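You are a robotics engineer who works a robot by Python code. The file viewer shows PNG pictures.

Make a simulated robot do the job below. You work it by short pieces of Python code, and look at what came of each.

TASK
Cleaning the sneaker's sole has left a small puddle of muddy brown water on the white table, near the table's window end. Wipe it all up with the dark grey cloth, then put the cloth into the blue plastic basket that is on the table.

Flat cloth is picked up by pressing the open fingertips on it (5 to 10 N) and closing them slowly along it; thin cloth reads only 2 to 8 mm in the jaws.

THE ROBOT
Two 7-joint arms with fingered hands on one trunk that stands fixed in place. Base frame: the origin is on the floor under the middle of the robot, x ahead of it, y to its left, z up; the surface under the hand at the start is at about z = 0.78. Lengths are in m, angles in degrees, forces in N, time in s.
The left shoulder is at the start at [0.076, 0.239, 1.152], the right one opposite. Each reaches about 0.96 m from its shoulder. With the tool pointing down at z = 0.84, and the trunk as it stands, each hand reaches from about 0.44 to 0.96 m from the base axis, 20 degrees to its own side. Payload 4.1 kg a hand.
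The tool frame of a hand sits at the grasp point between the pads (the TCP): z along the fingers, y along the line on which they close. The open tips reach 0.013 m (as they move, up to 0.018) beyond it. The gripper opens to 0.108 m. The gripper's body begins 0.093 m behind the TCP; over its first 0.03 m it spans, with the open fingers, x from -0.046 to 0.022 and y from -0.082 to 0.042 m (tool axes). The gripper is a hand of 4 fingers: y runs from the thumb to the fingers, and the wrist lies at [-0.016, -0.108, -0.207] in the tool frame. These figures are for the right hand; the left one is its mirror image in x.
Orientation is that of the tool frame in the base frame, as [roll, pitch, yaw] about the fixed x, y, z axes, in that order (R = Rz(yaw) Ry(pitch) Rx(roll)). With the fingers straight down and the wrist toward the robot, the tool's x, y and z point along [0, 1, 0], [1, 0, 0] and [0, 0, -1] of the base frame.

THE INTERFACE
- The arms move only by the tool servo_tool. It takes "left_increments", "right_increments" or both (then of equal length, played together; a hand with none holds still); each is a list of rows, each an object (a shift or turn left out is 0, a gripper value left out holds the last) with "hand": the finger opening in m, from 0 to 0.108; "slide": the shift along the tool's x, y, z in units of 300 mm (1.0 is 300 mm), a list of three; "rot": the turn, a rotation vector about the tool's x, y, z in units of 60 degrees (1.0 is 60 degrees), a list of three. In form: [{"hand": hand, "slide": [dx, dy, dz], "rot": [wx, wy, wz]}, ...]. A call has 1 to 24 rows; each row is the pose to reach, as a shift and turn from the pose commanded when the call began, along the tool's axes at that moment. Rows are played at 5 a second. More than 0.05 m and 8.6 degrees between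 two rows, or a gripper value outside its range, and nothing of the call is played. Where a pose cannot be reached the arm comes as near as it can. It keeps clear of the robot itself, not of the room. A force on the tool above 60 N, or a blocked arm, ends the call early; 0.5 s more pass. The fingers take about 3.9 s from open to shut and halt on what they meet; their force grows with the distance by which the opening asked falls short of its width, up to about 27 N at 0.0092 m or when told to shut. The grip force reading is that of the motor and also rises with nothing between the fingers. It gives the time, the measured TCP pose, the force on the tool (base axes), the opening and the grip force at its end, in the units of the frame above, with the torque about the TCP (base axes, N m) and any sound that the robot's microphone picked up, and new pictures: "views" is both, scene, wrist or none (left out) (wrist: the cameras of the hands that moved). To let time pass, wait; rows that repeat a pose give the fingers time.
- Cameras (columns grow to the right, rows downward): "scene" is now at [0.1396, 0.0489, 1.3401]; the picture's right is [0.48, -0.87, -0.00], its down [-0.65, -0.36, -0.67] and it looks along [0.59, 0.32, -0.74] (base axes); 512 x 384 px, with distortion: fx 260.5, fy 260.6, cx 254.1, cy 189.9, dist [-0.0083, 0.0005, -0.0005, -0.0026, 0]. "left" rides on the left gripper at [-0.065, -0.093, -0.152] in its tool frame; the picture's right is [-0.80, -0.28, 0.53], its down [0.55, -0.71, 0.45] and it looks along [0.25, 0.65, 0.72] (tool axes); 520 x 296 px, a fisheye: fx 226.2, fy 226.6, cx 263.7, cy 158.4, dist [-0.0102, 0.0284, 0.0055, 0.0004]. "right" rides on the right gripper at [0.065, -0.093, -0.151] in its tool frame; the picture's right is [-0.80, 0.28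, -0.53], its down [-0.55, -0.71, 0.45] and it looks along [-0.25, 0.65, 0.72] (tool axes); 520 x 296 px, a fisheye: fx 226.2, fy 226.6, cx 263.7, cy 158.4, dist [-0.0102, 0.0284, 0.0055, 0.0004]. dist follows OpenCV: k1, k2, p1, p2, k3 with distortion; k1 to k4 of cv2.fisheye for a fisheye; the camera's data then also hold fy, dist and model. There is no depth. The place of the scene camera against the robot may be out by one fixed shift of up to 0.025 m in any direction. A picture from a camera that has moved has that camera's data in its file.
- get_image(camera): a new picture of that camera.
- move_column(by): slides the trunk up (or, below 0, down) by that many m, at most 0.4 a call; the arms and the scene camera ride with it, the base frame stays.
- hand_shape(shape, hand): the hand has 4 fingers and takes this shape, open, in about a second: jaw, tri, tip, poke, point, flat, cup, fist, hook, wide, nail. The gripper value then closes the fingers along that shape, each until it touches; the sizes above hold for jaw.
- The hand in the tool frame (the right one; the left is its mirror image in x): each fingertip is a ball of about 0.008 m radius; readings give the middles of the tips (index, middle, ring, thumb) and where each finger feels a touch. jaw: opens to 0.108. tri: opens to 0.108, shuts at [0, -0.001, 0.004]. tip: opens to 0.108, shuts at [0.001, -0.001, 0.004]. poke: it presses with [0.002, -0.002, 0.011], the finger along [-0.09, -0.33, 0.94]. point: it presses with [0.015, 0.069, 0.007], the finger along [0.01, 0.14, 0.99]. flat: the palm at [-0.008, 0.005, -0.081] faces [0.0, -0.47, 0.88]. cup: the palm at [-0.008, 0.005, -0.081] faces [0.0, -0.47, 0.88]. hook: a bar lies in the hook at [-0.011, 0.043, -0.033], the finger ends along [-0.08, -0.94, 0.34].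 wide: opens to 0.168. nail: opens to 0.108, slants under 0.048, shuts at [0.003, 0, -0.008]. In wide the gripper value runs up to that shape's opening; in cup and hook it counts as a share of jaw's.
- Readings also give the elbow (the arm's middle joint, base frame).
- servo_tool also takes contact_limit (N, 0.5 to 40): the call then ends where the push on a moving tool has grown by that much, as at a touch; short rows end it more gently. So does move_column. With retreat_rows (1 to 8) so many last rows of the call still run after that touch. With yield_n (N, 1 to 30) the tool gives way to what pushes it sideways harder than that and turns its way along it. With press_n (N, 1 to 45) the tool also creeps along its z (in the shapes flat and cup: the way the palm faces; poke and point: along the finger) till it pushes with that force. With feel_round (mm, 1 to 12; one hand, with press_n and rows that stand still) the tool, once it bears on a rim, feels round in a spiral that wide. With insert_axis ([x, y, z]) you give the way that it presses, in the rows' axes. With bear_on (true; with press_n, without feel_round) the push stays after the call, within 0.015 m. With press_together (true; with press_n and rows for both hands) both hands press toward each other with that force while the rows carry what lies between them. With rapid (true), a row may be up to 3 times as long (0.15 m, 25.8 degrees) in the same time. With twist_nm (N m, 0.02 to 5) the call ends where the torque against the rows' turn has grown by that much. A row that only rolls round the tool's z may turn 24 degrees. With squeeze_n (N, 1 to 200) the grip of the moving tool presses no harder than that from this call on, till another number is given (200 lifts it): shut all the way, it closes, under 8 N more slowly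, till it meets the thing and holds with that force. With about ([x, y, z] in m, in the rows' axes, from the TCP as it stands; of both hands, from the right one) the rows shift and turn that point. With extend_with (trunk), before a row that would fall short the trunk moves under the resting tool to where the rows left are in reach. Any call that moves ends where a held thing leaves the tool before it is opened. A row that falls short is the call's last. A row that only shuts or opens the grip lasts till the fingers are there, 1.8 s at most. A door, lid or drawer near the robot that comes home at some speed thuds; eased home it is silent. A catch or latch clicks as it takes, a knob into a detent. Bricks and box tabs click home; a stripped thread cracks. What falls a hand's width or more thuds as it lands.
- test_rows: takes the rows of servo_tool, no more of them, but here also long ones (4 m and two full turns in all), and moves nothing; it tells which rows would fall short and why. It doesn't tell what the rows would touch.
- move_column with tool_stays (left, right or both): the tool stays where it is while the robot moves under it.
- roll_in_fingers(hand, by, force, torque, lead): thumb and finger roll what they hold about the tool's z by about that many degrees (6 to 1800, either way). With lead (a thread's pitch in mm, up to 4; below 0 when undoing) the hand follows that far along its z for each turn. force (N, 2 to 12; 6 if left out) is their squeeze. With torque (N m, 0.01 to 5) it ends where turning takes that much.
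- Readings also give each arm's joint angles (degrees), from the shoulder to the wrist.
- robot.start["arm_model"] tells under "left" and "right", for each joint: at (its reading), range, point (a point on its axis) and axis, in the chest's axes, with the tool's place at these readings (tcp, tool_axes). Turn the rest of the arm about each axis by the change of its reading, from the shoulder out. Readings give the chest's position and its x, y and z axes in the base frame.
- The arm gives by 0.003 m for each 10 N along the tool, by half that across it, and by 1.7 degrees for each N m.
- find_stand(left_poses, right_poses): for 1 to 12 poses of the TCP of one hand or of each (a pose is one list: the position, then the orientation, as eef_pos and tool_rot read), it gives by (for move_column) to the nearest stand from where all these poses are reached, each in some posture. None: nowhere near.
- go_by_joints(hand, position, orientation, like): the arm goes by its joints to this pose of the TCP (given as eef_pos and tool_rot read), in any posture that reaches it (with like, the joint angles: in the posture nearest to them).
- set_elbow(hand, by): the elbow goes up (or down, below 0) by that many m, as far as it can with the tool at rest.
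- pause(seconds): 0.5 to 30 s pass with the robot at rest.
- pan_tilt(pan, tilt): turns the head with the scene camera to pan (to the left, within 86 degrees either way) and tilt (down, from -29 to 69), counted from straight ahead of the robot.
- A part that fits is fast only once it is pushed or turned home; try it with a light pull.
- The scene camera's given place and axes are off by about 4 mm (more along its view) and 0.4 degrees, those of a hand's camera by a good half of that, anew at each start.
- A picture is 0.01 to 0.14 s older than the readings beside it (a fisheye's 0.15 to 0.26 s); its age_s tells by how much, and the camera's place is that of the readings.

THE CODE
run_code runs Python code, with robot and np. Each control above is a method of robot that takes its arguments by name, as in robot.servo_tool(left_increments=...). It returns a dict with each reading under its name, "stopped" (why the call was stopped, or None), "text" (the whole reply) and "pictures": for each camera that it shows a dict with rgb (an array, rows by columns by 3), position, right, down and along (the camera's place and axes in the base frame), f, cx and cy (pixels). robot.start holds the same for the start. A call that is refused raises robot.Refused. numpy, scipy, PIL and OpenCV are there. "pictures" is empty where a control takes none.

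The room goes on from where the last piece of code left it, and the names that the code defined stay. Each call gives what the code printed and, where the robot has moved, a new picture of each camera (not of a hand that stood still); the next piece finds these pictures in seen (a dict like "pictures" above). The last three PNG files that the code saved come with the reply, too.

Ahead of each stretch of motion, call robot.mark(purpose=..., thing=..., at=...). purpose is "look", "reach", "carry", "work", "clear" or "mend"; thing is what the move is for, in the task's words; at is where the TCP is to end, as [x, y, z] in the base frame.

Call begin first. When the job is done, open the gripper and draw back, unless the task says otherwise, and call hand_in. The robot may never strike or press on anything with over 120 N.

Request:
begin()

```text
The code runs in /workdir/runs/start0.
time_s: 0.0
left_eef_pos: [0.5027, 0.4494, 1.1066]
left_tool_rot: [-180.0, 0.1, 90.0]
left_force: [-0.4, -0.1, 0.8]
left_wrist_torque: [-0.01, -0.02, 0.02]
left_opening: 0.1076
left_grip_force: 0.1
left_shape: jaw
left_fingertips: [[-0.0083, 0.0602, 0.0041], [0.0101, 0.0607, 0.0045], [0.0282, 0.0618, -0.0002], [0.0066, -0.0608, 0.0018]]
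left_joint angles: [15.9, 83.5, 16.3, 130.6, 79.9, -91.1, 42.6]
left_elbow: [0.1473, 0.6189, 1.1332]
right_eef_pos: [0.672, -0.0394, 1.0686]
right_tool_rot: [-179.9, 0.1, 90.1]
right_force: [0.5, -0.2, -0.3]
right_wrist_torque: [0.01, -0.02, -0.02]
right_opening: 0.1079
right_grip_force: 0.0
right_shape: jaw
right_fingertips: [[0.0095, 0.0616, 0.0041], [-0.0101, 0.0624, 0.0038], [-0.0277, 0.0614, -0.0001], [-0.0077, -0.0609, 0.0024]]
right_joint angles: [92.2, 44.5, -64.2, 89.5, -113.7, 85.0, -116.2]
right_elbow: [0.4406, -0.3712, 1.2459]
trunk travel left (down, up): [-0.658, 0.282]
chest position: [0.0038, 0.0019, 1.1516]
chest axes: [[1.0, 0.0004, -0.0038], [-0.0004, 1.0, -0.0015], [0.0038, 0.0015, 1.0]]
head pan, tilt: [29.0, 47.7]
at 0 s; pictures: scene, right, left
```

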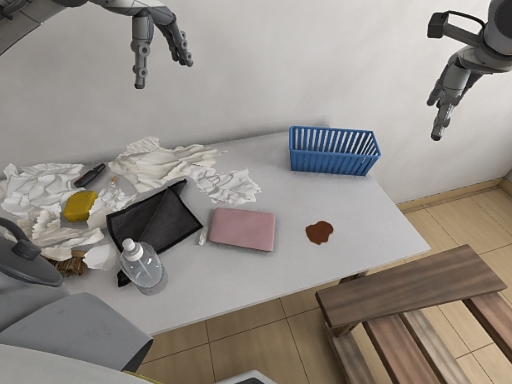

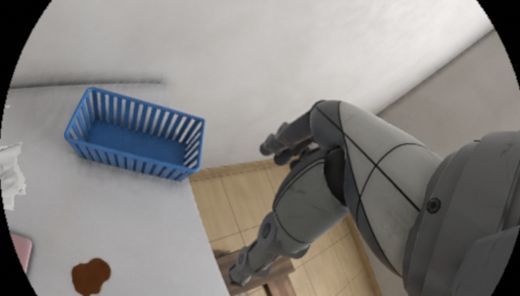

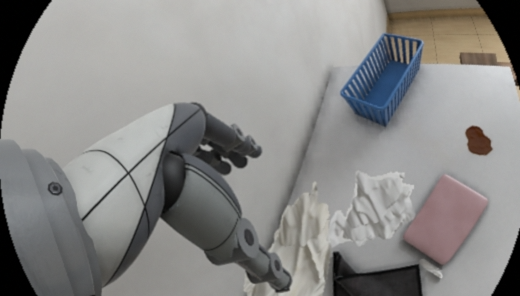

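```python
from PIL import Image
import cv2
s=robot.start
print(s.keys())
P=s['pictures']
for k,v in P.items():
    print(k,{a:b for a,b in v.items() if a!='rgb'})
print(s['arm_model'])
def up(pic,name,box=None,f=3):
    im=Image.fromarray(pic['rgb'])
    if box: im=im.crop(box)
    im=im.resize((int(im.width*f),int(im.height*f)),Image.LANCZOS); im.save(name)
up(P['scene'],'a.png',f=3)
up(P['scene'],'b.png',(60,130,300,310),6)
up(P['left'],'c.png',f=3)
```

```text
dict_keys(['stopped', 'text', 'time_s', 'left_eef_pos', 'left_tool_rot', 'left_force', 'left_wrist_torque', 'left_opening', 'left_grip_force', 'left_shape', 'left_fingertips', 'left_joint angles', 'left_elbow', 'right_eef_pos', 'right_tool_rot', 'right_force', 'right_wrist_torque', 'right_opening', 'right_grip_force', 'right_shape', 'right_fingertips', 'right_joint angles', 'right_elbow', 'trunk travel left (down, up)', 'chest position', 'chest axes', 'head pan, tilt', 'pictures', 'arm_model'])
scene {'position': array([0.1396, 0.0489, 1.3401]), 'right': array([ 4.845e-01, -8.748e-01, -5.000e-04]), 'down': array([-0.6499, -0.3596, -0.6695]), 'along': array([ 0.5855,  0.3247, -0.7428]), 'f': 260.5, 'cx': 254.1, 'cy': 189.9, 'fy': 260.6, 'dist': array([-0.0083,  0.0005, -0.0005, -0.0026,  0.    ]), 'model': 'radial', 'age_s': 0.018}
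right {'position': array([0.5798, 0.0258, 1.2197]), 'right': array([ 0.284 , -0.7975,  0.5323]), 'down': array([-0.7063, -0.5494, -0.4464]), 'along': array([ 0.6484, -0.2492, -0.7194]), 'f': 226.2, 'cx': 263.7, 'cy': 158.4, 'fy': 226.6, 'dist': array([-0.0102,  0.0284,  0.0055,  0.0004]), 'model': 'fisheye', 'age_s': 0.196}
left {'position': array([0.4113, 0.384 , 1.2588]), 'right': array([-0.2842, -0.7984, -0.5309]), 'down': array([-0.7075,  0.5483, -0.446 ]), 'along': array([ 0.6472,  0.2489, -0.7206]), 'f': 226.2, 'cx': 263.7, 'cy': 158.4, 'fy': 226.6, 'dist': array([-0.0102,  0.0284,  0.0055,  0.0004]), 'model': 'fisheye', 'age_s': 0.19}
{'left': {'at': [15.9, 83.49, 16.27, 130.6, 79.93, -91.09, 42.58], 'range': [[-66.0, 170.0], [-23.0, 147.0], [-147.0, 147.0], [2.0, 144.0], [-164.0, 164.0], [-115.0, 115.0], [-172.0, 172.0]], 'point': [[0.0657, 0.1639, 0.0008], [0.0716, 0.2373, 0.0017], [0.0843, 0.3509, -0.0094], [0.1408, 0.6146, -0.0188], [0.2215, 0.5659, 0.0382], [0.3855, 0.4619, 0.1684], [0.4188, 0.4619, 0.1246]], 'axis': [[0.0011, -0.9549, -0.297], [0.9607, -0.0814, 0.2653], [-0.1105, -0.9891, 0.0968], [0.5135, -0.1403, -0.8466], [-0.5742, 0.677, -0.4604], [-0.5381, -0.7359, -0.411], [-0.606, -0.0011, 0.7955]], 'slides': [False, False, False, False, False, False, False], 'tcp': [0.4948, 0.446, -0.038], 'tool_axes': [[-0.0002, 1.0, 0.0013], [1.0, 0.0002, 0.0053], [0.0053, 0.0013, -1.0]]}, 'right': {'at': [92.22, 44.5, -64.16, 89.53, -113.72, 84.96, -116.24], 'range': [[-66.0, 170.0], [-23.0, 147.0], [-147.0, 147.0], [2.0, 144.0], [-164.0, 164.0], [-115.0, 115.0], [-172.0, 172.0]], 'point': [[0.0657, -0.1674, 0.0003], [0.0873, -0.2344, 0.0219], [0.1892, -0.2836, 0.0415], [0.4395, -0.3701, 0.0936], [0.5099, -0.2895, 0.12], [0.5537, -0.0601, 0.1293], [0.5871, -0.0599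, 0.0856]], 'axis': [[-0.0011, -0.9558, 0.2941], [0.0423, -0.2939, -0.9549], [0.8872, -0.4285, 0.1711], [-0.2383, -0.1079, 0.9652], [0.4024, 0.8935, 0.1992], [-0.7134, 0.4425, -0.5435], [0.6069, 0.0023, -0.7948]], 'slides': [False, False, False, False, False, False, False], 'tcp': [0.6632, -0.0433, -0.0769], 'tool_axes': [[-0.001, 1.0, 0.0021], [1.0, 0.001, 0.0064], [0.0064, 0.0021, -1.0]]}}
at 0 s; pictures: a.png, b.png, c.png
```

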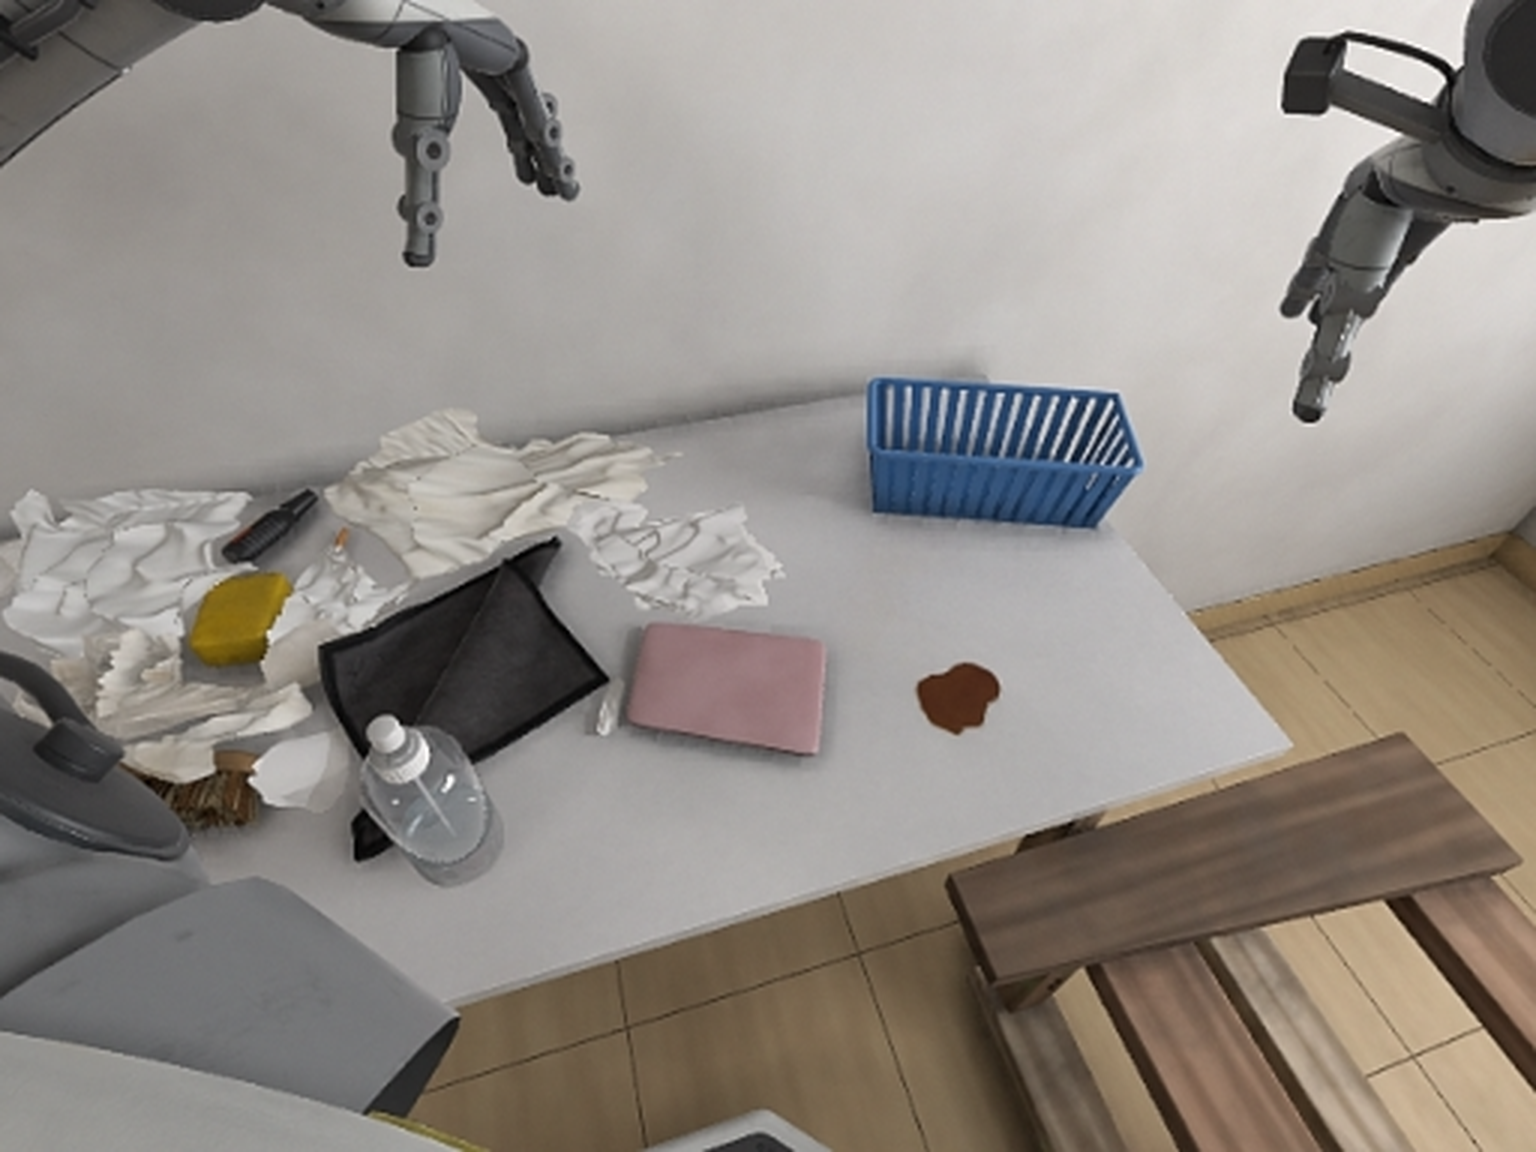

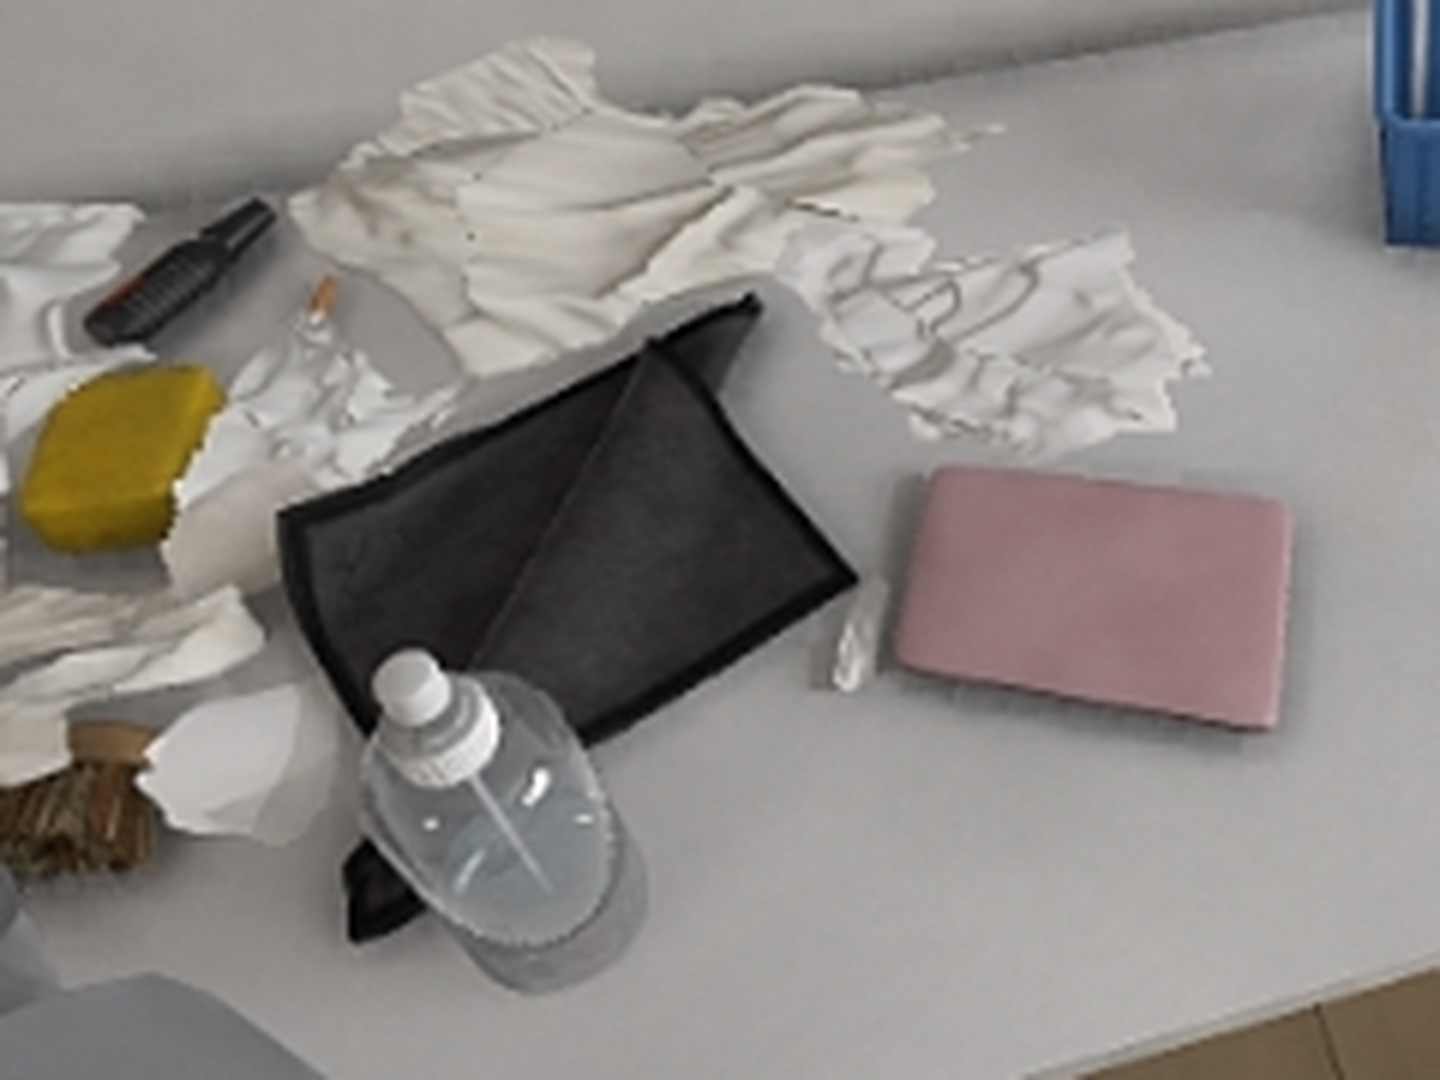

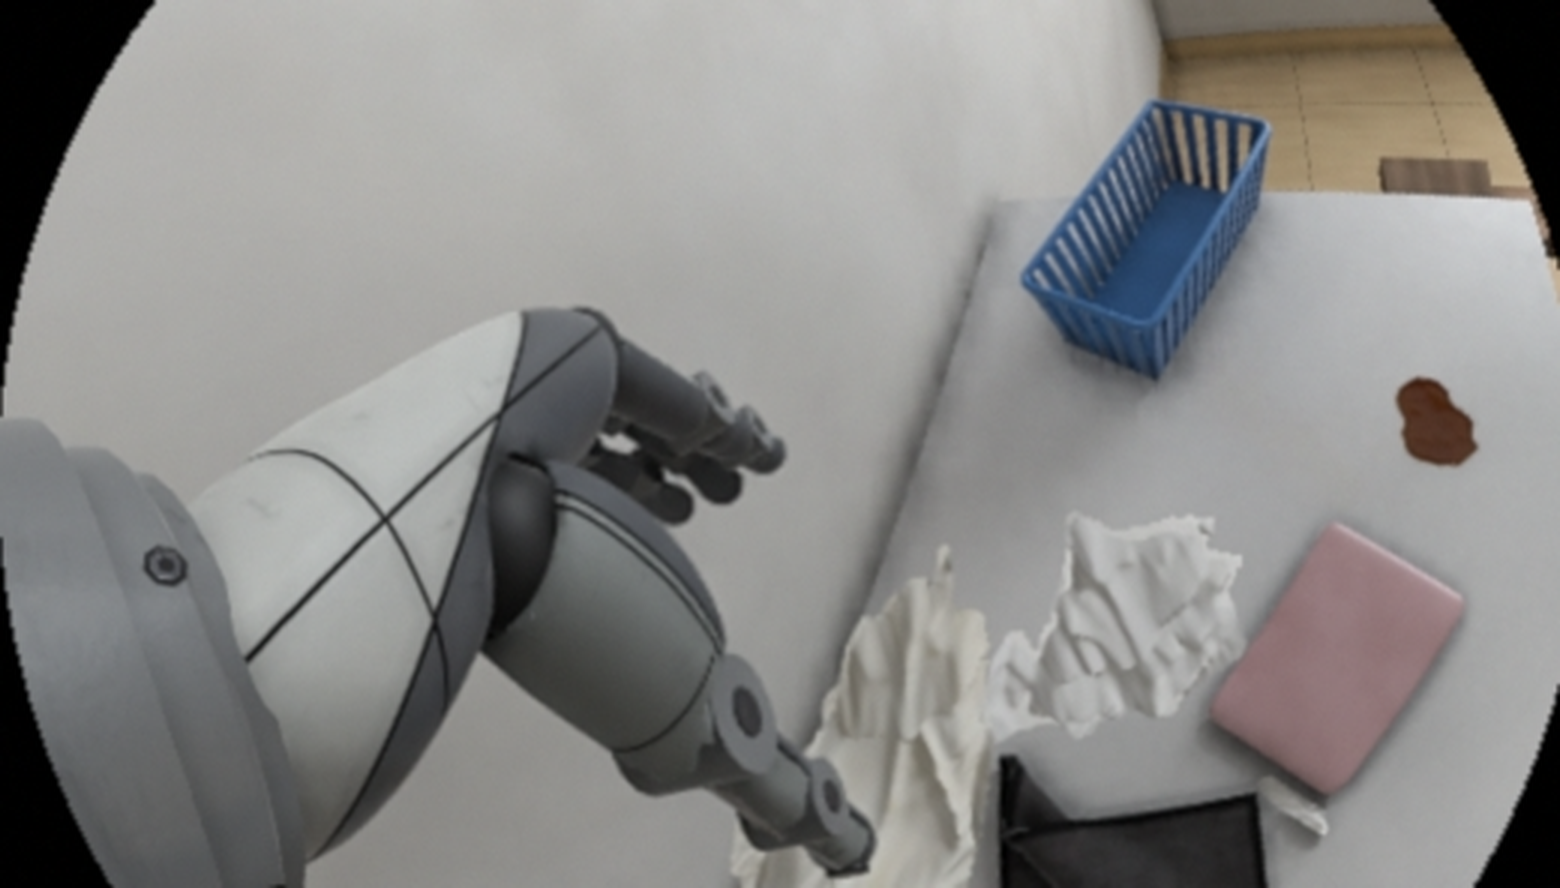

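```python
def ray(pic,u,v):
    K=np.array([[pic['f'],0,pic['cx']],[0,pic['fy'],pic['cy']],[0,0,1.]])
    p=np.array([[[u,v]]],float)
    if pic['model']=='fisheye': q=cv2.fisheye.undistortPoints(p,K,np.array(pic['dist'],float))[0,0]
    else: q=cv2.undistortPoints(p,K,np.array(pic['dist'],float))[0,0]
    d=q[0]*pic['right']+q[1]*pic['down']+pic['along']
    return np.array(pic['position']),d/np.linalg.norm(d)
def onz(pic,u,v,z=0.78):
    o,d=ray(pic,u,v); return o+d*(z-o[2])/d[2]
def proj(pic,X):
    X=np.atleast_2d(np.array(X,float))-pic['position']
    c=np.stack([X@pic['right'],X@pic['down'],X@pic['along']],-1)
    if pic['model']=='fisheye':
        r=np.hypot(c[:,0],c[:,1]); th=np.arctan2(r,c[:,2]); k=pic['dist']
        td=th*(1+k[0]*th**2+k[1]*th**4+k[2]*th**6+k[3]*th**8)
        x=td*c[:,0]/np.maximum(r,1e-9); y=td*c[:,1]/np.maximum(r,1e-9)
    else:
        a=c[:,0]/c[:,2]; b=c[:,1]/c[:,2]; r2=a*a+b*b; k1,k2,p1,p2,k3=pic['dist']
        g=1+k1*r2+k2*r2**2+k3*r2**3
        x=a*g+2*p1*a*b+p2*(r2+2*a*a); y=b*g+p1*(r2+2*b*b)+2*p2*a*b
    return np.stack([x*pic['f']+pic['cx'],y*pic['fy']+pic['cy']],-1)
def tri(*obs):
    A=np.zeros((3,3));b=np.zeros(3);R=[]
    for pic,u,v in obs:
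        o,d=ray(pic,u,v);M=np.eye(3)-np.outer(d,d);A+=M;b+=M@o;R.append((o,M))
    X=np.linalg.solve(A,b)
    return X.round(4),[round(float(np.linalg.norm(M@(X-o))),4) for o,M in R]
S,L,Rr=P['scene'],P['left'],P['right']
def pud(pic):
    im=pic['rgb'].astype(int); m=(im[...,0]-im[...,2]>35)&(im[...,0]<140)&(im[...,0]>1.5*im[...,1])
    n,lab,st,ce=cv2.connectedComponentsWithStats(m.astype(np.uint8)); 
    return [(st[i],ce[i]) for i in range(1,n) if st[i][4]>40]
for k in P: print(k,pud(P[k]))
print('pink', tri((S,650/3,623/3),(L,1212/3,714/3)), tri((S,825/3,640/3),(L,1336/3,522/3)),tri((S,820/3,750/3),(L,1463/3,600/3)),tri((S,629/3,718/3),(L,1332/3,794/3)))
print('cloth', tri((S,608/3,681/3),(L,1258/3,794/3)), tri((S,558/3,538/3),(L,1005/3,756/3)),tri((S,507/3,560/3),(L,1005/3,832/3)))
print('basket', tri((S,871/3,381/3),(L,1024/3,280/3),(Rr,89,88)),tri((S,1118/3,394/3),(L,1152/3,102/3),(Rr,205,120)),tri((S,1141/3,467/3),(L,1269/3,123/3),(Rr,197,169)),tri((S,872/3,450/3),(L,1146/3,322/3),(Rr,66,137)))
def ortho(pic,name,x0=0.15,x1=0.95,y0=-0.4,y1=0.8,z=0.78,res=0.001):
    xs=np.arange(x1,x0,-res); ys=np.arange(y1,y0,-res)
    XX,YY=np.meshgrid(xs,ys,indexing='ij')
    uv=proj(pic,np.stack([XX.ravel(),YY.ravel(),np.full(XX.size,z)],-1)).reshape(*XX.shape,2).astype(np.float32)
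    im=cv2.remap(pic['rgb'],uv[...,0],uv[...,1],cv2.INTER_CUBIC).copy()
    g=0.1 if res>=0.0008 else 0.05
    for x in np.arange(np.ceil(x0/g)*g,x1,g):
        r=int(round((x1-x)/res)); cv2.line(im,(0,r),(im.shape[1],r),(0,200,0),1); cv2.putText(im,'%.2f'%x,(2,r-2),0,0.5,(255,0,0),1)
    for y in np.arange(np.ceil(y0/g)*g,y1,g):
        c=int(round((y1-y)/res)); cv2.line(im,(c,0),(c,im.shape[0]),(0,200,0),1); cv2.putText(im,'%.2f'%y,(c+2,14),0,0.5,(255,0,0),1)
    Image.fromarray(im).save(name)
ortho(S,'a.png');ortho(L,'b.png');ortho(Rr,'c.png')
```

```text
scene [(array([306, 222,  27,  22, 408], dtype=int32), array([318.84558824, 231.81617647]))]
right [(array([ 73, 259,  37,  37, 946], dtype=int32), array([ 90.02536998, 276.26744186]))]
left [(array([467, 127,  23,  27, 442], dtype=int32), array([477.53167421, 140.73303167]))]
pink (array([0.4603, 0.3416, 0.8006]), [0.0025, 0.0025]) (array([0.5162, 0.199 , 0.8017]), [0.0027, 0.0027]) (array([0.423 , 0.1582, 0.7945]), [0.0035, 0.0035]) (array([0.3747, 0.3024, 0.7985]), [0.0017, 0.0017])
cloth (array([0.3993, 0.3416, 0.7912]), [0.0008, 0.0008]) (array([0.5044, 0.4752, 0.8025]), [0.0002, 0.0002]) (array([0.4566, 0.4956, 0.806 ]), [0.0003, 0.0003])
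basket (array([0.7891, 0.2785, 0.8729]), [0.0029, 0.0011, 0.0021]) (array([0.8876, 0.0532, 0.8734]), [0.0021, 0.0019, 0.0005]) (array([0.7783, 0.0119, 0.8777]), [0.0018, 0.0024, 0.0019]) (array([0.6888, 0.2334, 0.872 ]), [0.003, 0.0007, 0.0024])
at 0 s; pictures: a.png, b.png, c.png
```

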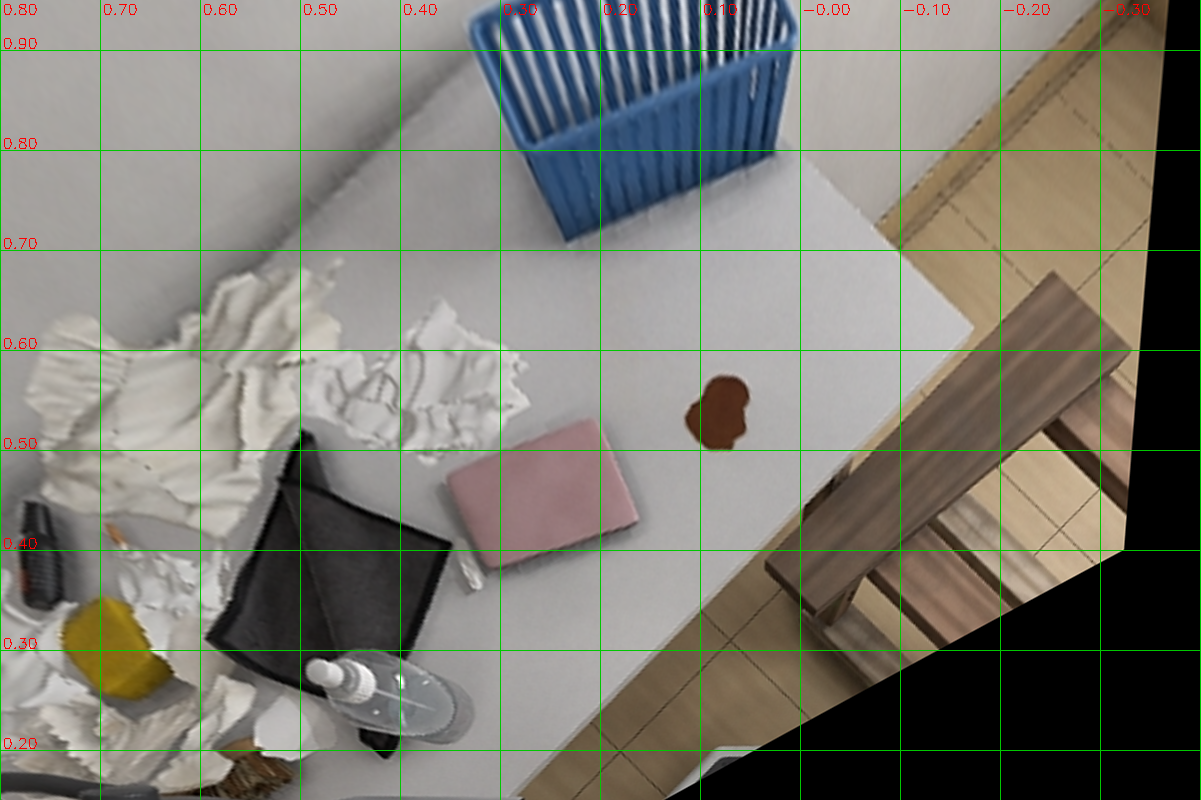

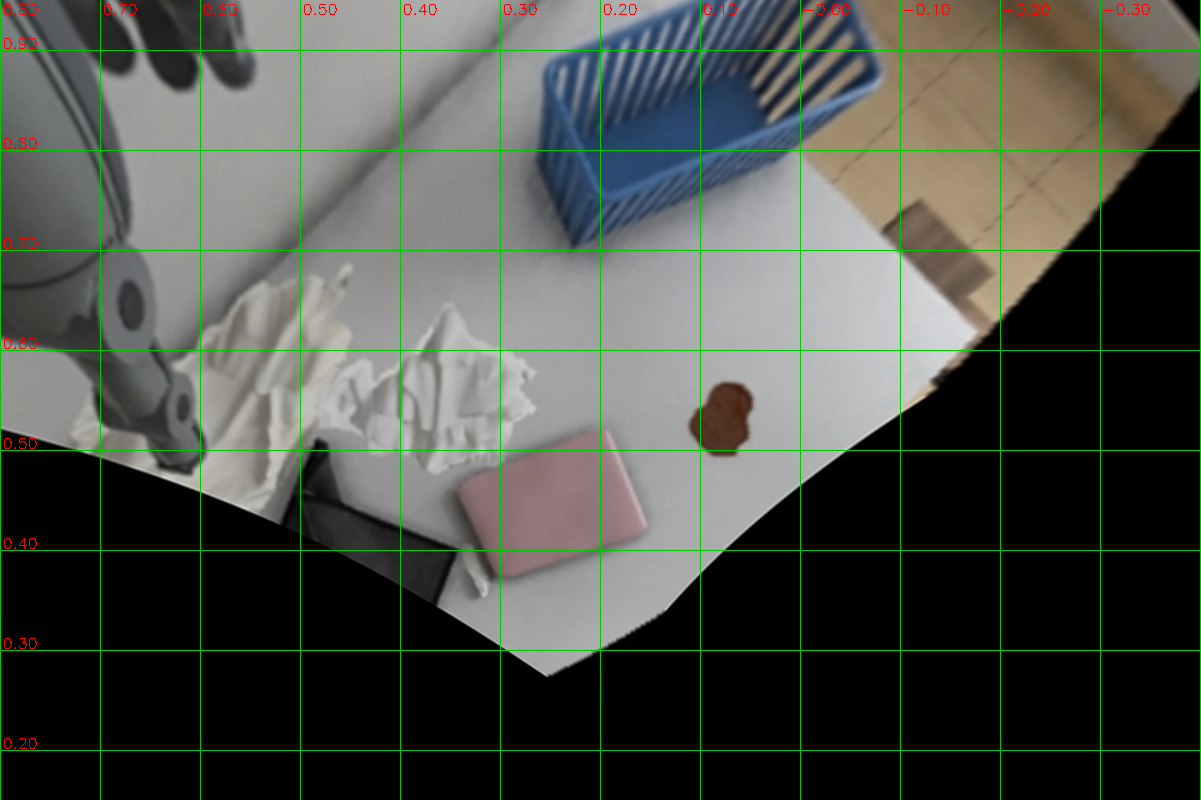

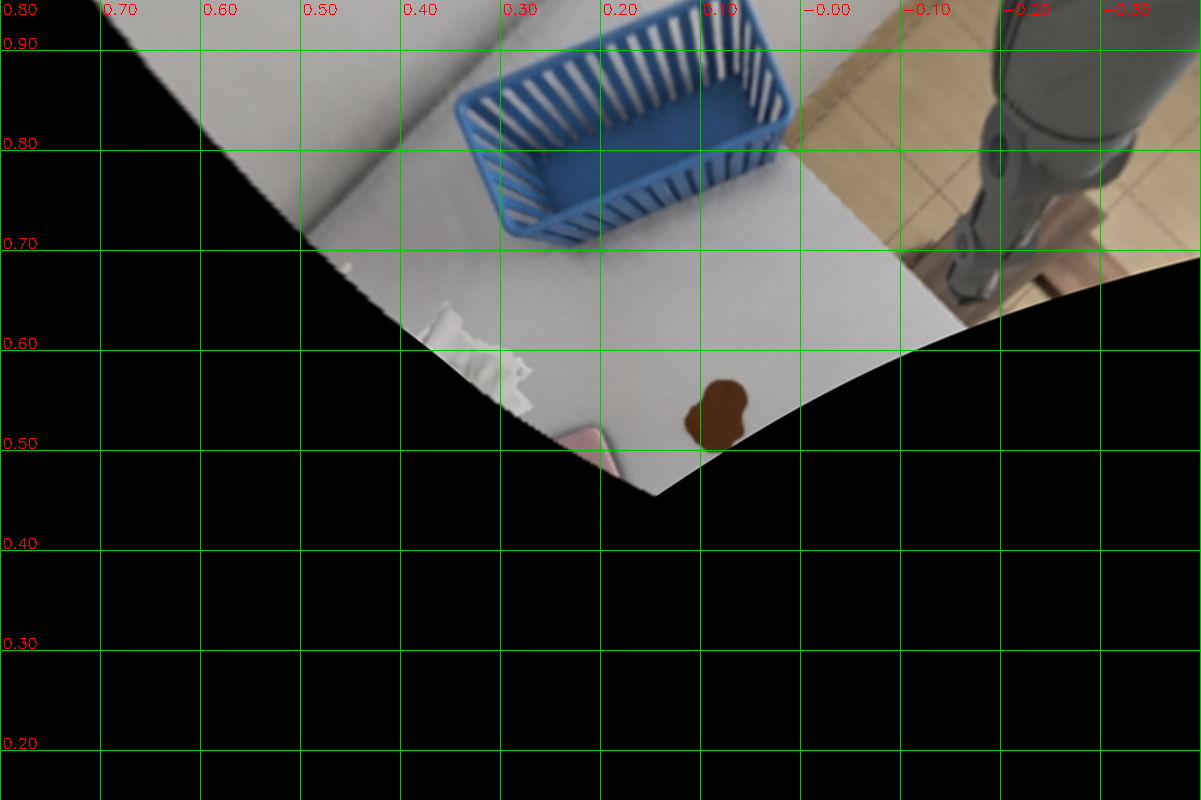

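```python
from scipy.spatial.transform import Rotation as Ro, Slerp
def avg(cam,n=6):
    ps=[]
    for i in range(n):
        r=robot.get_image(camera=cam); ps.append(r['pictures'][cam])
    p=dict(ps[-1]); p['rgb']=np.mean([q['rgb'] for q in ps],0).round().astype(np.uint8); return p
S0=avg('scene')
g=dict(S0); g['rgb']=(255*(S0['rgb']/255.)**0.55).astype(np.uint8)
up(g,'a.png',(85,160,235,305),8)
ortho(g,'b.png',0.12,0.6,0.25,0.7,0.785,0.0005)
print('puddle LR',tri((L,477.53,140.73),(Rr,90.03,276.27)),'SL',tri((L,477.53,140.73),(S,318.85,231.82)),'SR',tri((Rr,90.03,276.27),(S,318.85,231.82)))
print([onz(p,u,v).round(4) for p,u,v in [(L,477.53,140.73),(Rr,90.03,276.27),(S,318.85,231.82)]])
def Rof(e): return Ro.from_euler('xyz',e,degrees=True)
def rows_from(p0,R0,poses):
    out=[]
    for t in poses:
        p,R=t[0],t[1]
        row={'slide':(R0.inv().apply(np.array(p)-p0)/0.3).tolist(),'rot':((R0.inv()*R).as_rotvec(degrees=True)/60).tolist()}
        if len(t)>2 and t[2] is not None: row['hand']=float(t[2])
        out.append(row)
    return out
p0=np.array(s['left_eef_pos']);R0=Rof(s['left_tool_rot'])
for yaw in (60,45,30,10):
    R=Rof([180,0,yaw])
    poses=[([0.38,0.46,0.92],R),([0.38,0.46,0.795],R),([0.38,0.46,1.07],R),([0.535,0.08,1.03],R),([0.535,0.08,0.8],R),([0.535,0.08,1.08],R),([0.785,0.145,1.1],R),([0.785,0.145,0.92],R)]
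    print(yaw,robot.test_rows(left_increments=rows_from(p0,R0,poses))['text'])
```

```text
puddle LR (array([0.5315, 0.0808, 0.783 ]), [0.0025, 0.0025]) SL (array([0.5294, 0.0811, 0.7867]), [0.0013, 0.0013]) SR (array([0.5337, 0.0813, 0.7828]), [0.0006, 0.0006])
[array([0.53  , 0.0778, 0.78  ]), array([0.5334, 0.0823, 0.78  ]), array([0.5355, 0.0809, 0.78  ])]
60 left hand would fall short: row 4, 5, 6, 7, 8 (row 4: joint 1, 2 at its end (1 is at the shoulder); short by 0.028 m and 0.0 degrees; another posture of the arm reaches the last pose; with extend_with the robot looks for a place from which the rows are in reach)
left fingertips at the last pose, as now bent (base frame): [[0.832, 0.106, 0.917], [0.842, 0.122, 0.917], [0.852, 0.137, 0.921], [0.735, 0.181, 0.919]]
45 every row is in reach
left fingertips at the last pose, as now bent (base frame): [[0.821, 0.095, 0.917], [0.834, 0.108, 0.917], [0.848, 0.12, 0.921], [0.746, 0.192, 0.919]]
30 every row is in reach
left fingertips at the last pose, as now bent (base frame): [[0.807, 0.087, 0.917], [0.823, 0.096, 0.917], [0.839, 0.104, 0.921], [0.759, 0.2, 0.919]]
10 every row is in reach
left fingertips at the last pose, as now bent (base frame): [[0.786, 0.083, 0.917], [0.804, 0.086, 0.917], [0.822, 0.088, 0.921], [0.78, 0.205, 0.919]]
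at 0 s; pictures: scene, a.png, b.png
```

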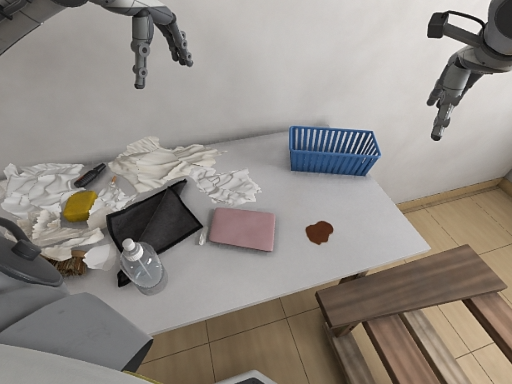

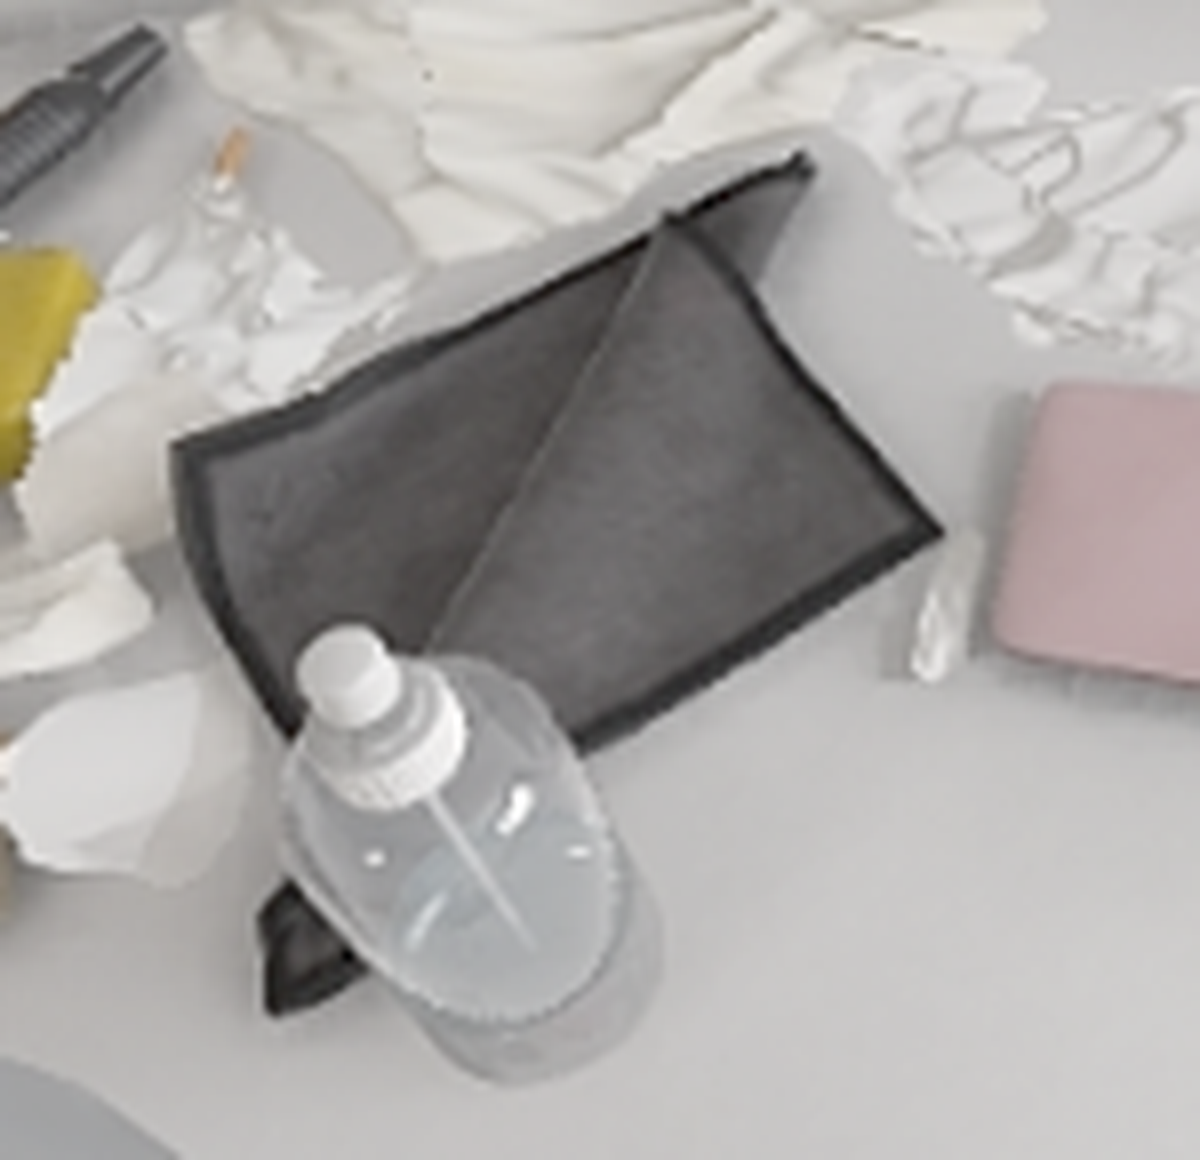

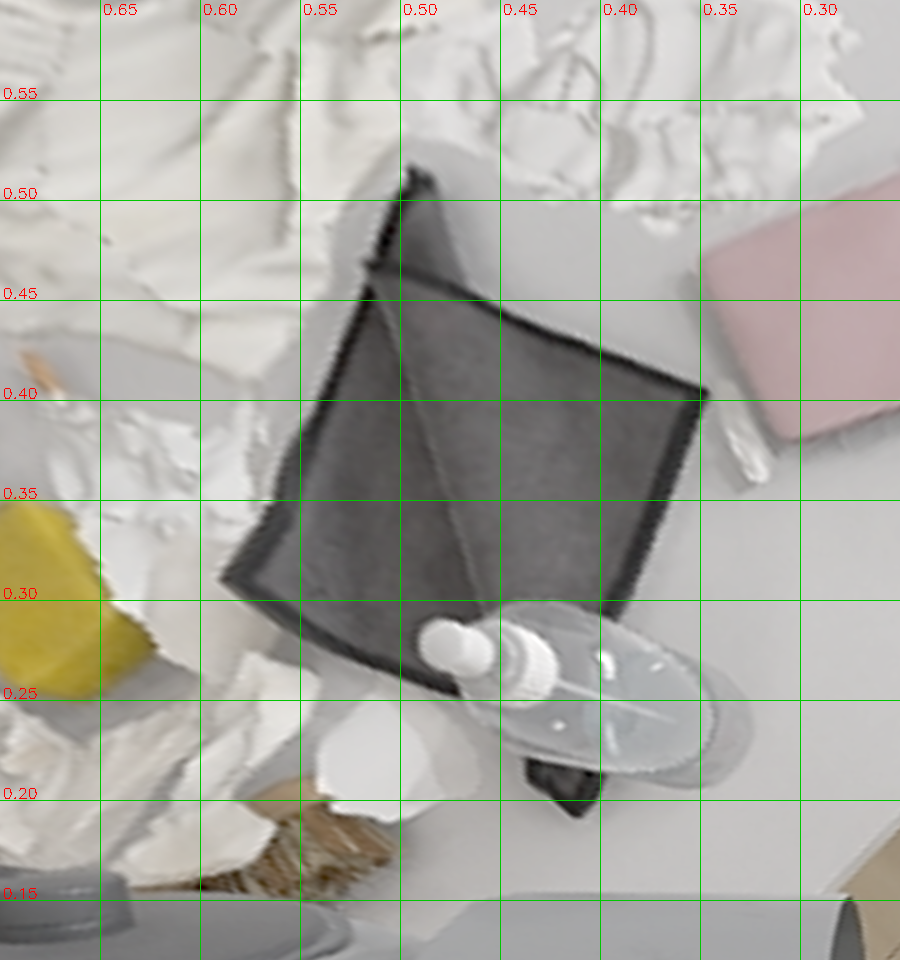

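```python
last=s
def cur():
    return np.array(last['left_eef_pos']),Rof(last['left_tool_rot'])
def show(r):
    print({k:(np.round(v,4).tolist() if not isinstance(v,(str,type(None),dict)) else v) for k,v in r.items() if k in ('stopped','time_s','left_eef_pos','left_tool_rot','left_force','left_wrist_torque','left_opening','left_grip_force','left_joint angles','left_elbow','chest position')})
def line(p0,R0,p1,R1,n,h0=None,h1=None):
    sl=Slerp([0,1],Ro.concatenate([R0,R1])); out=[]
    for i in range(1,n+1):
        t=i/n; e=0.5-0.5*np.cos(np.pi*t)
        out.append((np.array(p0)+(np.array(p1)-p0)*e,sl(min(e,1.0)),None if h1 is None else h0+(h1-h0)*e))
    return out
def play(poses,**kw):
    global last
    p0,R0=cur()
    last=robot.servo_tool(left_increments=rows_from(p0,R0,poses),**kw); show(last); return last
RG=Rof([180,0,30]); G=np.array([0.357,0.466,0.795])
robot.mark(purpose='reach',thing='dark grey cloth',at=G.tolist())
p0,R0=cur()
r=play(line(p0,R0,[G[0],G[1],0.90],RG,12))
print(r['text'])
```

```text
{'stopped': None, 'time_s': 2.9, 'left_eef_pos': [0.3564, 0.4663, 0.9004], 'left_tool_rot': [-179.8, 0.2, 30.0], 'left_force': [-0.8, 0.1, 0.4], 'left_wrist_torque': [0.02, 0.03, 0.0], 'left_opening': 0.1076, 'left_grip_force': 0.1, 'left_joint angles': [-16.5, 55.7, 37.2, 131.9, 99.3, -94.6, -34.9], 'left_elbow': [0.0087, 0.5661, 0.9544], 'chest position': [0.0034, 0.0015, 1.1504]}
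time_s: 2.9
left_eef_pos: [0.3564, 0.4663, 0.9004]
left_tool_rot: [-179.8, 0.2, 30.0]
left_force: [-0.8, 0.1, 0.4]
left_wrist_torque: [0.02, 0.03, 0.0]
left_opening: 0.1076
left_grip_force: 0.1
left_shape: jaw
left_fingertips: [[-0.0083, 0.0602, 0.0041], [0.0101, 0.0607, 0.0045], [0.0282, 0.0618, -0.0002], [0.0066, -0.0608, 0.0018]]
left_joint angles: [-16.5, 55.7, 37.2, 131.9, 99.3, -94.6, -34.9]
left_elbow: [0.0087, 0.5661, 0.9544]
right_eef_pos: [0.6718, -0.0397, 1.0688]
right_tool_rot: [-179.9, 0.1, 90.1]
right_force: [0.4, 0.3, -0.3]
right_wrist_torque: [0.0, 0.0, -0.01]
right_opening: 0.1079
right_grip_force: 0.1
right_shape: jaw
right_fingertips: [[0.0095, 0.0616, 0.0041], [-0.0101, 0.0624, 0.0038], [-0.0277, 0.0614, -0.0001], [-0.0077, -0.0609, 0.0024]]
right_joint angles: [92.2, 44.4, -64.2, 89.3, -113.7, 84.9, -116.4]
right_elbow: [0.4406, -0.3712, 1.2459]
left joints allow a turn about the tool's z of: [170.0, -30.0]
trunk travel left (down, up): [-0.658, 0.282]
chest position: [0.0034, 0.0015, 1.1504]
chest axes: [[1.0, 0.0, -0.0031], [0.0, 1.0, -0.0015], [0.0031, 0.0015, 1.0]]
head pan, tilt: [29.0, 47.7]
at 3 s; pictures: scene, left
```

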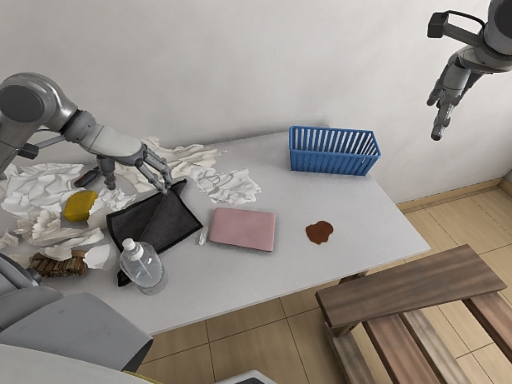

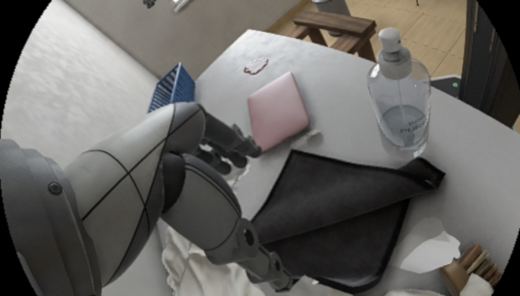

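```python
L1=seen['left']; g=dict(L1); g['rgb']=(255*(L1['rgb']/255.)**0.65).astype(np.uint8)
up(g,'a.png',f=3); ortho(g,'b.png',0.1,0.6,0.25,0.7,0.788,0.0005); up(seen['scene'],'c.png',(0,50,256,350),4)
from scipy.optimize import least_squares
AM=s['arm_model']['left']
def fk(q,chest=None):
    if chest is None: chest=np.array(last['chest position'])
    R=Ro.identity(); t=np.zeros(3); pts=[]
    for i in range(7):
        p=np.array(AM['point'][i]); a=np.array(AM['axis'][i]); pts.append(R.apply(p)+t+chest)
        Ri=Ro.from_rotvec(a*np.radians(q[i]-AM['at'][i])); ti=p-Ri.apply(p)
        t=R.apply(ti)+t; R=R*Ri
    return R.apply(AM['tcp'])+t+chest, R*Ro.from_matrix(np.array(AM['tool_axes']).T), np.array(pts)
q=np.array(last['left_joint angles']); f=fk(q); print(f[0],f[1].as_euler('xyz',degrees=True),f[2].round(3))
def ik(p,R,ez,q0,chest=None):
    def res(q):
        a,b,c=fk(q,chest); return np.r_[a-p,0.3*(b*R.inv()).as_rotvec(),0.3*(c[3][2]-ez)]
    o=least_squares(res,q0); return o.x,np.linalg.norm(o.fun)
for p in ([0.357,0.466,0.90],[0.357,0.466,0.795],[0.357,0.466,1.05],[0.535,0.08,1.0],[0.535,0.08,0.8],[0.785,0.145,1.08]):
    print(p)
    for ez in (0.9,0.95,1.0,1.05,1.1,1.15,1.2):
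        x,e=ik(np.array(p),RG,ez,q); print('  ',ez,x.round(0),round(e,4),fk(x)[2][3].round(3))
```

```text
[0.35370856 0.46467585 0.90530731] [179.99593964  -0.22955992  30.01274679] [[0.069 0.165 1.151]
 [0.063 0.239 1.152]
 [0.038 0.333 1.091]
 [0.006 0.565 0.957]
 [0.103 0.567 1.009]
 [0.313 0.566 1.112]
 [0.33  0.537 1.068]]
[0.357, 0.466, 0.9]
   0.9 [  -8.   46.   39.  132.   95. -108.  -34.] 0.0 [0.045 0.529 0.9  ]
   0.95 [-15.  55.  36. 131.  98. -96. -35.] 0.0 [0.011 0.561 0.95 ]
   1.0 [-22.  62.  35. 131. 101. -85. -37.] 0.0 [-0.01   0.584  1.   ]
   1.05 [-28.  70.  34. 130. 104. -76. -39.] 0.0 [-0.021  0.6    1.05 ]
   1.1 [-35.  77.  34. 130. 108. -67. -41.] 0.0 [-0.024  0.609  1.1  ]
   1.15 [-43.  83.  37. 129. 112. -59. -44.] 0.0 [-0.021  0.614  1.15 ]
   1.2 [-54.  90.  42. 128. 117. -51. -49.] 0.0 [-0.01   0.613  1.2  ]
[0.357, 0.466, 0.795]
   0.9 [-17.  45.  27. 126.  85. -92. -46.] 0.0 [-0.008  0.52   0.9  ]
   0.95 [-22.  54.  22. 126.  89. -81. -46.] 0.0 [-0.023  0.554  0.95 ]
   1.0 [-26.  63.  19. 126.  93. -71. -46.] 0.0 [-0.027  0.58   1.   ]
   1.05 [-29.  71.  16. 126.  97. -61. -47.] 0.0 [-0.022  0.599  1.05 ]
   1.1 [-32.  79.  13. 125. 101. -52. -49.] 0.0 [-0.01   0.612  1.1  ]
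   1.15 [-35.  88.  10. 125. 107. -43. -51.] 0.0 [0.011 0.619 1.15 ]
   1.2 [-37.  97.   6. 124. 116. -33. -57.] 0.0 [0.041 0.619 1.2  ]
[0.357, 0.466, 1.05]
   0.9 [  29.   40.   58.  130.  119. -147.    1.] 0.0079 [0.259 0.49  0.926]
   0.95 [  13.   52.   51.  129.  115. -126.  -11.] 0.0 [0.164 0.553 0.95 ]
   1.0 [  -0.   63.   49.  129.  116. -110.  -18.] 0.0 [0.09  0.591 1.   ]
   1.05 [-11.  71.  50. 128. 118. -98. -23.] 0.0 [0.046 0.609 1.05 ]
   1.1 [-22.  78.  53. 127. 121. -89. -28.] 0.0 [0.016 0.616 1.1  ]
   1.15 [-35.  83.  58. 127. 124. -81. -33.] 0.0 [-0.005  0.617  1.15 ]
   1.2 [-51.  88.  67. 126. 127. -73. -38.] 0.0 [-0.018  0.612  1.2  ]
[0.535, 0.08, 1.0]
   0.9 [  43.   11.   -8.  129.   54. -123.    5.] 0.0 [0.368 0.267 0.9  ]
   0.95 [  46.   29.  -20.  131.   65. -104.   15.] 0.0 [0.376 0.376 0.95 ]
   1.0 [ 50.  40. -28. 131.  70. -92.  20.] 0.0 [0.377 0.43  1.   ]
   1.05 [ 55.  49. -37. 131.  73. -82.  23.] 0.0 [0.376 0.464 1.05 ]
   1.1 [ 61.  55. -46. 132.  75. -72.  25.] 0.0 [0.374 0.485 1.1  ]
   1.15 [ 68.  61. -56. 132.  76. -63.  27.] 0.0 [0.37  0.497 1.15 ]
   1.2 [ 78.  65. -69. 133.  77. -54.  30.] 0.0 [0.365 0.5   1.2  ]
[0.535, 0.08, 0.8]
   0.9 [ 31.  37. -42. 124.  49. -75.   7.] 0.0 [0.29  0.435 0.9  ]
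   0.95 [ 38.  45. -52. 124.  50. -65.  14.] 0.0 [0.313 0.466 0.95 ]
   1.0 [ 45.  51. -63. 124.  50. -56.  21.] 0.0 [0.333 0.484 1.   ]
   1.05 [ 54.  55. -75. 124.  48. -48.  28.] 0.0 [0.353 0.49  1.05 ]
   1.1 [ 64.  57. -89. 124.  45. -39.  37.] 0.0 [0.372 0.487 1.1  ]
   1.15 [  75.   57. -103.  123.   37.  -30.   50.] 0.0 [0.39  0.474 1.15 ]
   1.2 [  86.   55. -119.  120.   21.  -21.   70.] 0.0 [0.408 0.448 1.2  ]
[0.785, 0.145, 1.08]
   0.9 [  69.   14.    6.   73.   43. -108.  -30.] 0.0515 [0.458 0.247 1.058]
   0.95 [  70.   14.    6.   71.   44. -108.  -30.] 0.0378 [0.46  0.247 1.065]
   1.0 [  71.   14.    5.   69.   44. -108.  -30.] 0.0241 [0.462 0.246 1.073]
   1.05 [  72.   15.    5.   66.   44. -107.  -31.] 0.0105 [0.464 0.246 1.082]
   1.1 [ 73.  25. -12.  67.  62. -99. -24.] 0.0 [0.462 0.302 1.1  ]
   1.15 [ 77.  38. -36.  69.  84. -84. -19.] 0.0 [0.452 0.363 1.15 ]
   1.2 [ 84.  45. -54.  69.  98. -73. -19.] 0.0 [0.442 0.385 1.2  ]
at 3 s; pictures: a.png, b.png, c.png
```

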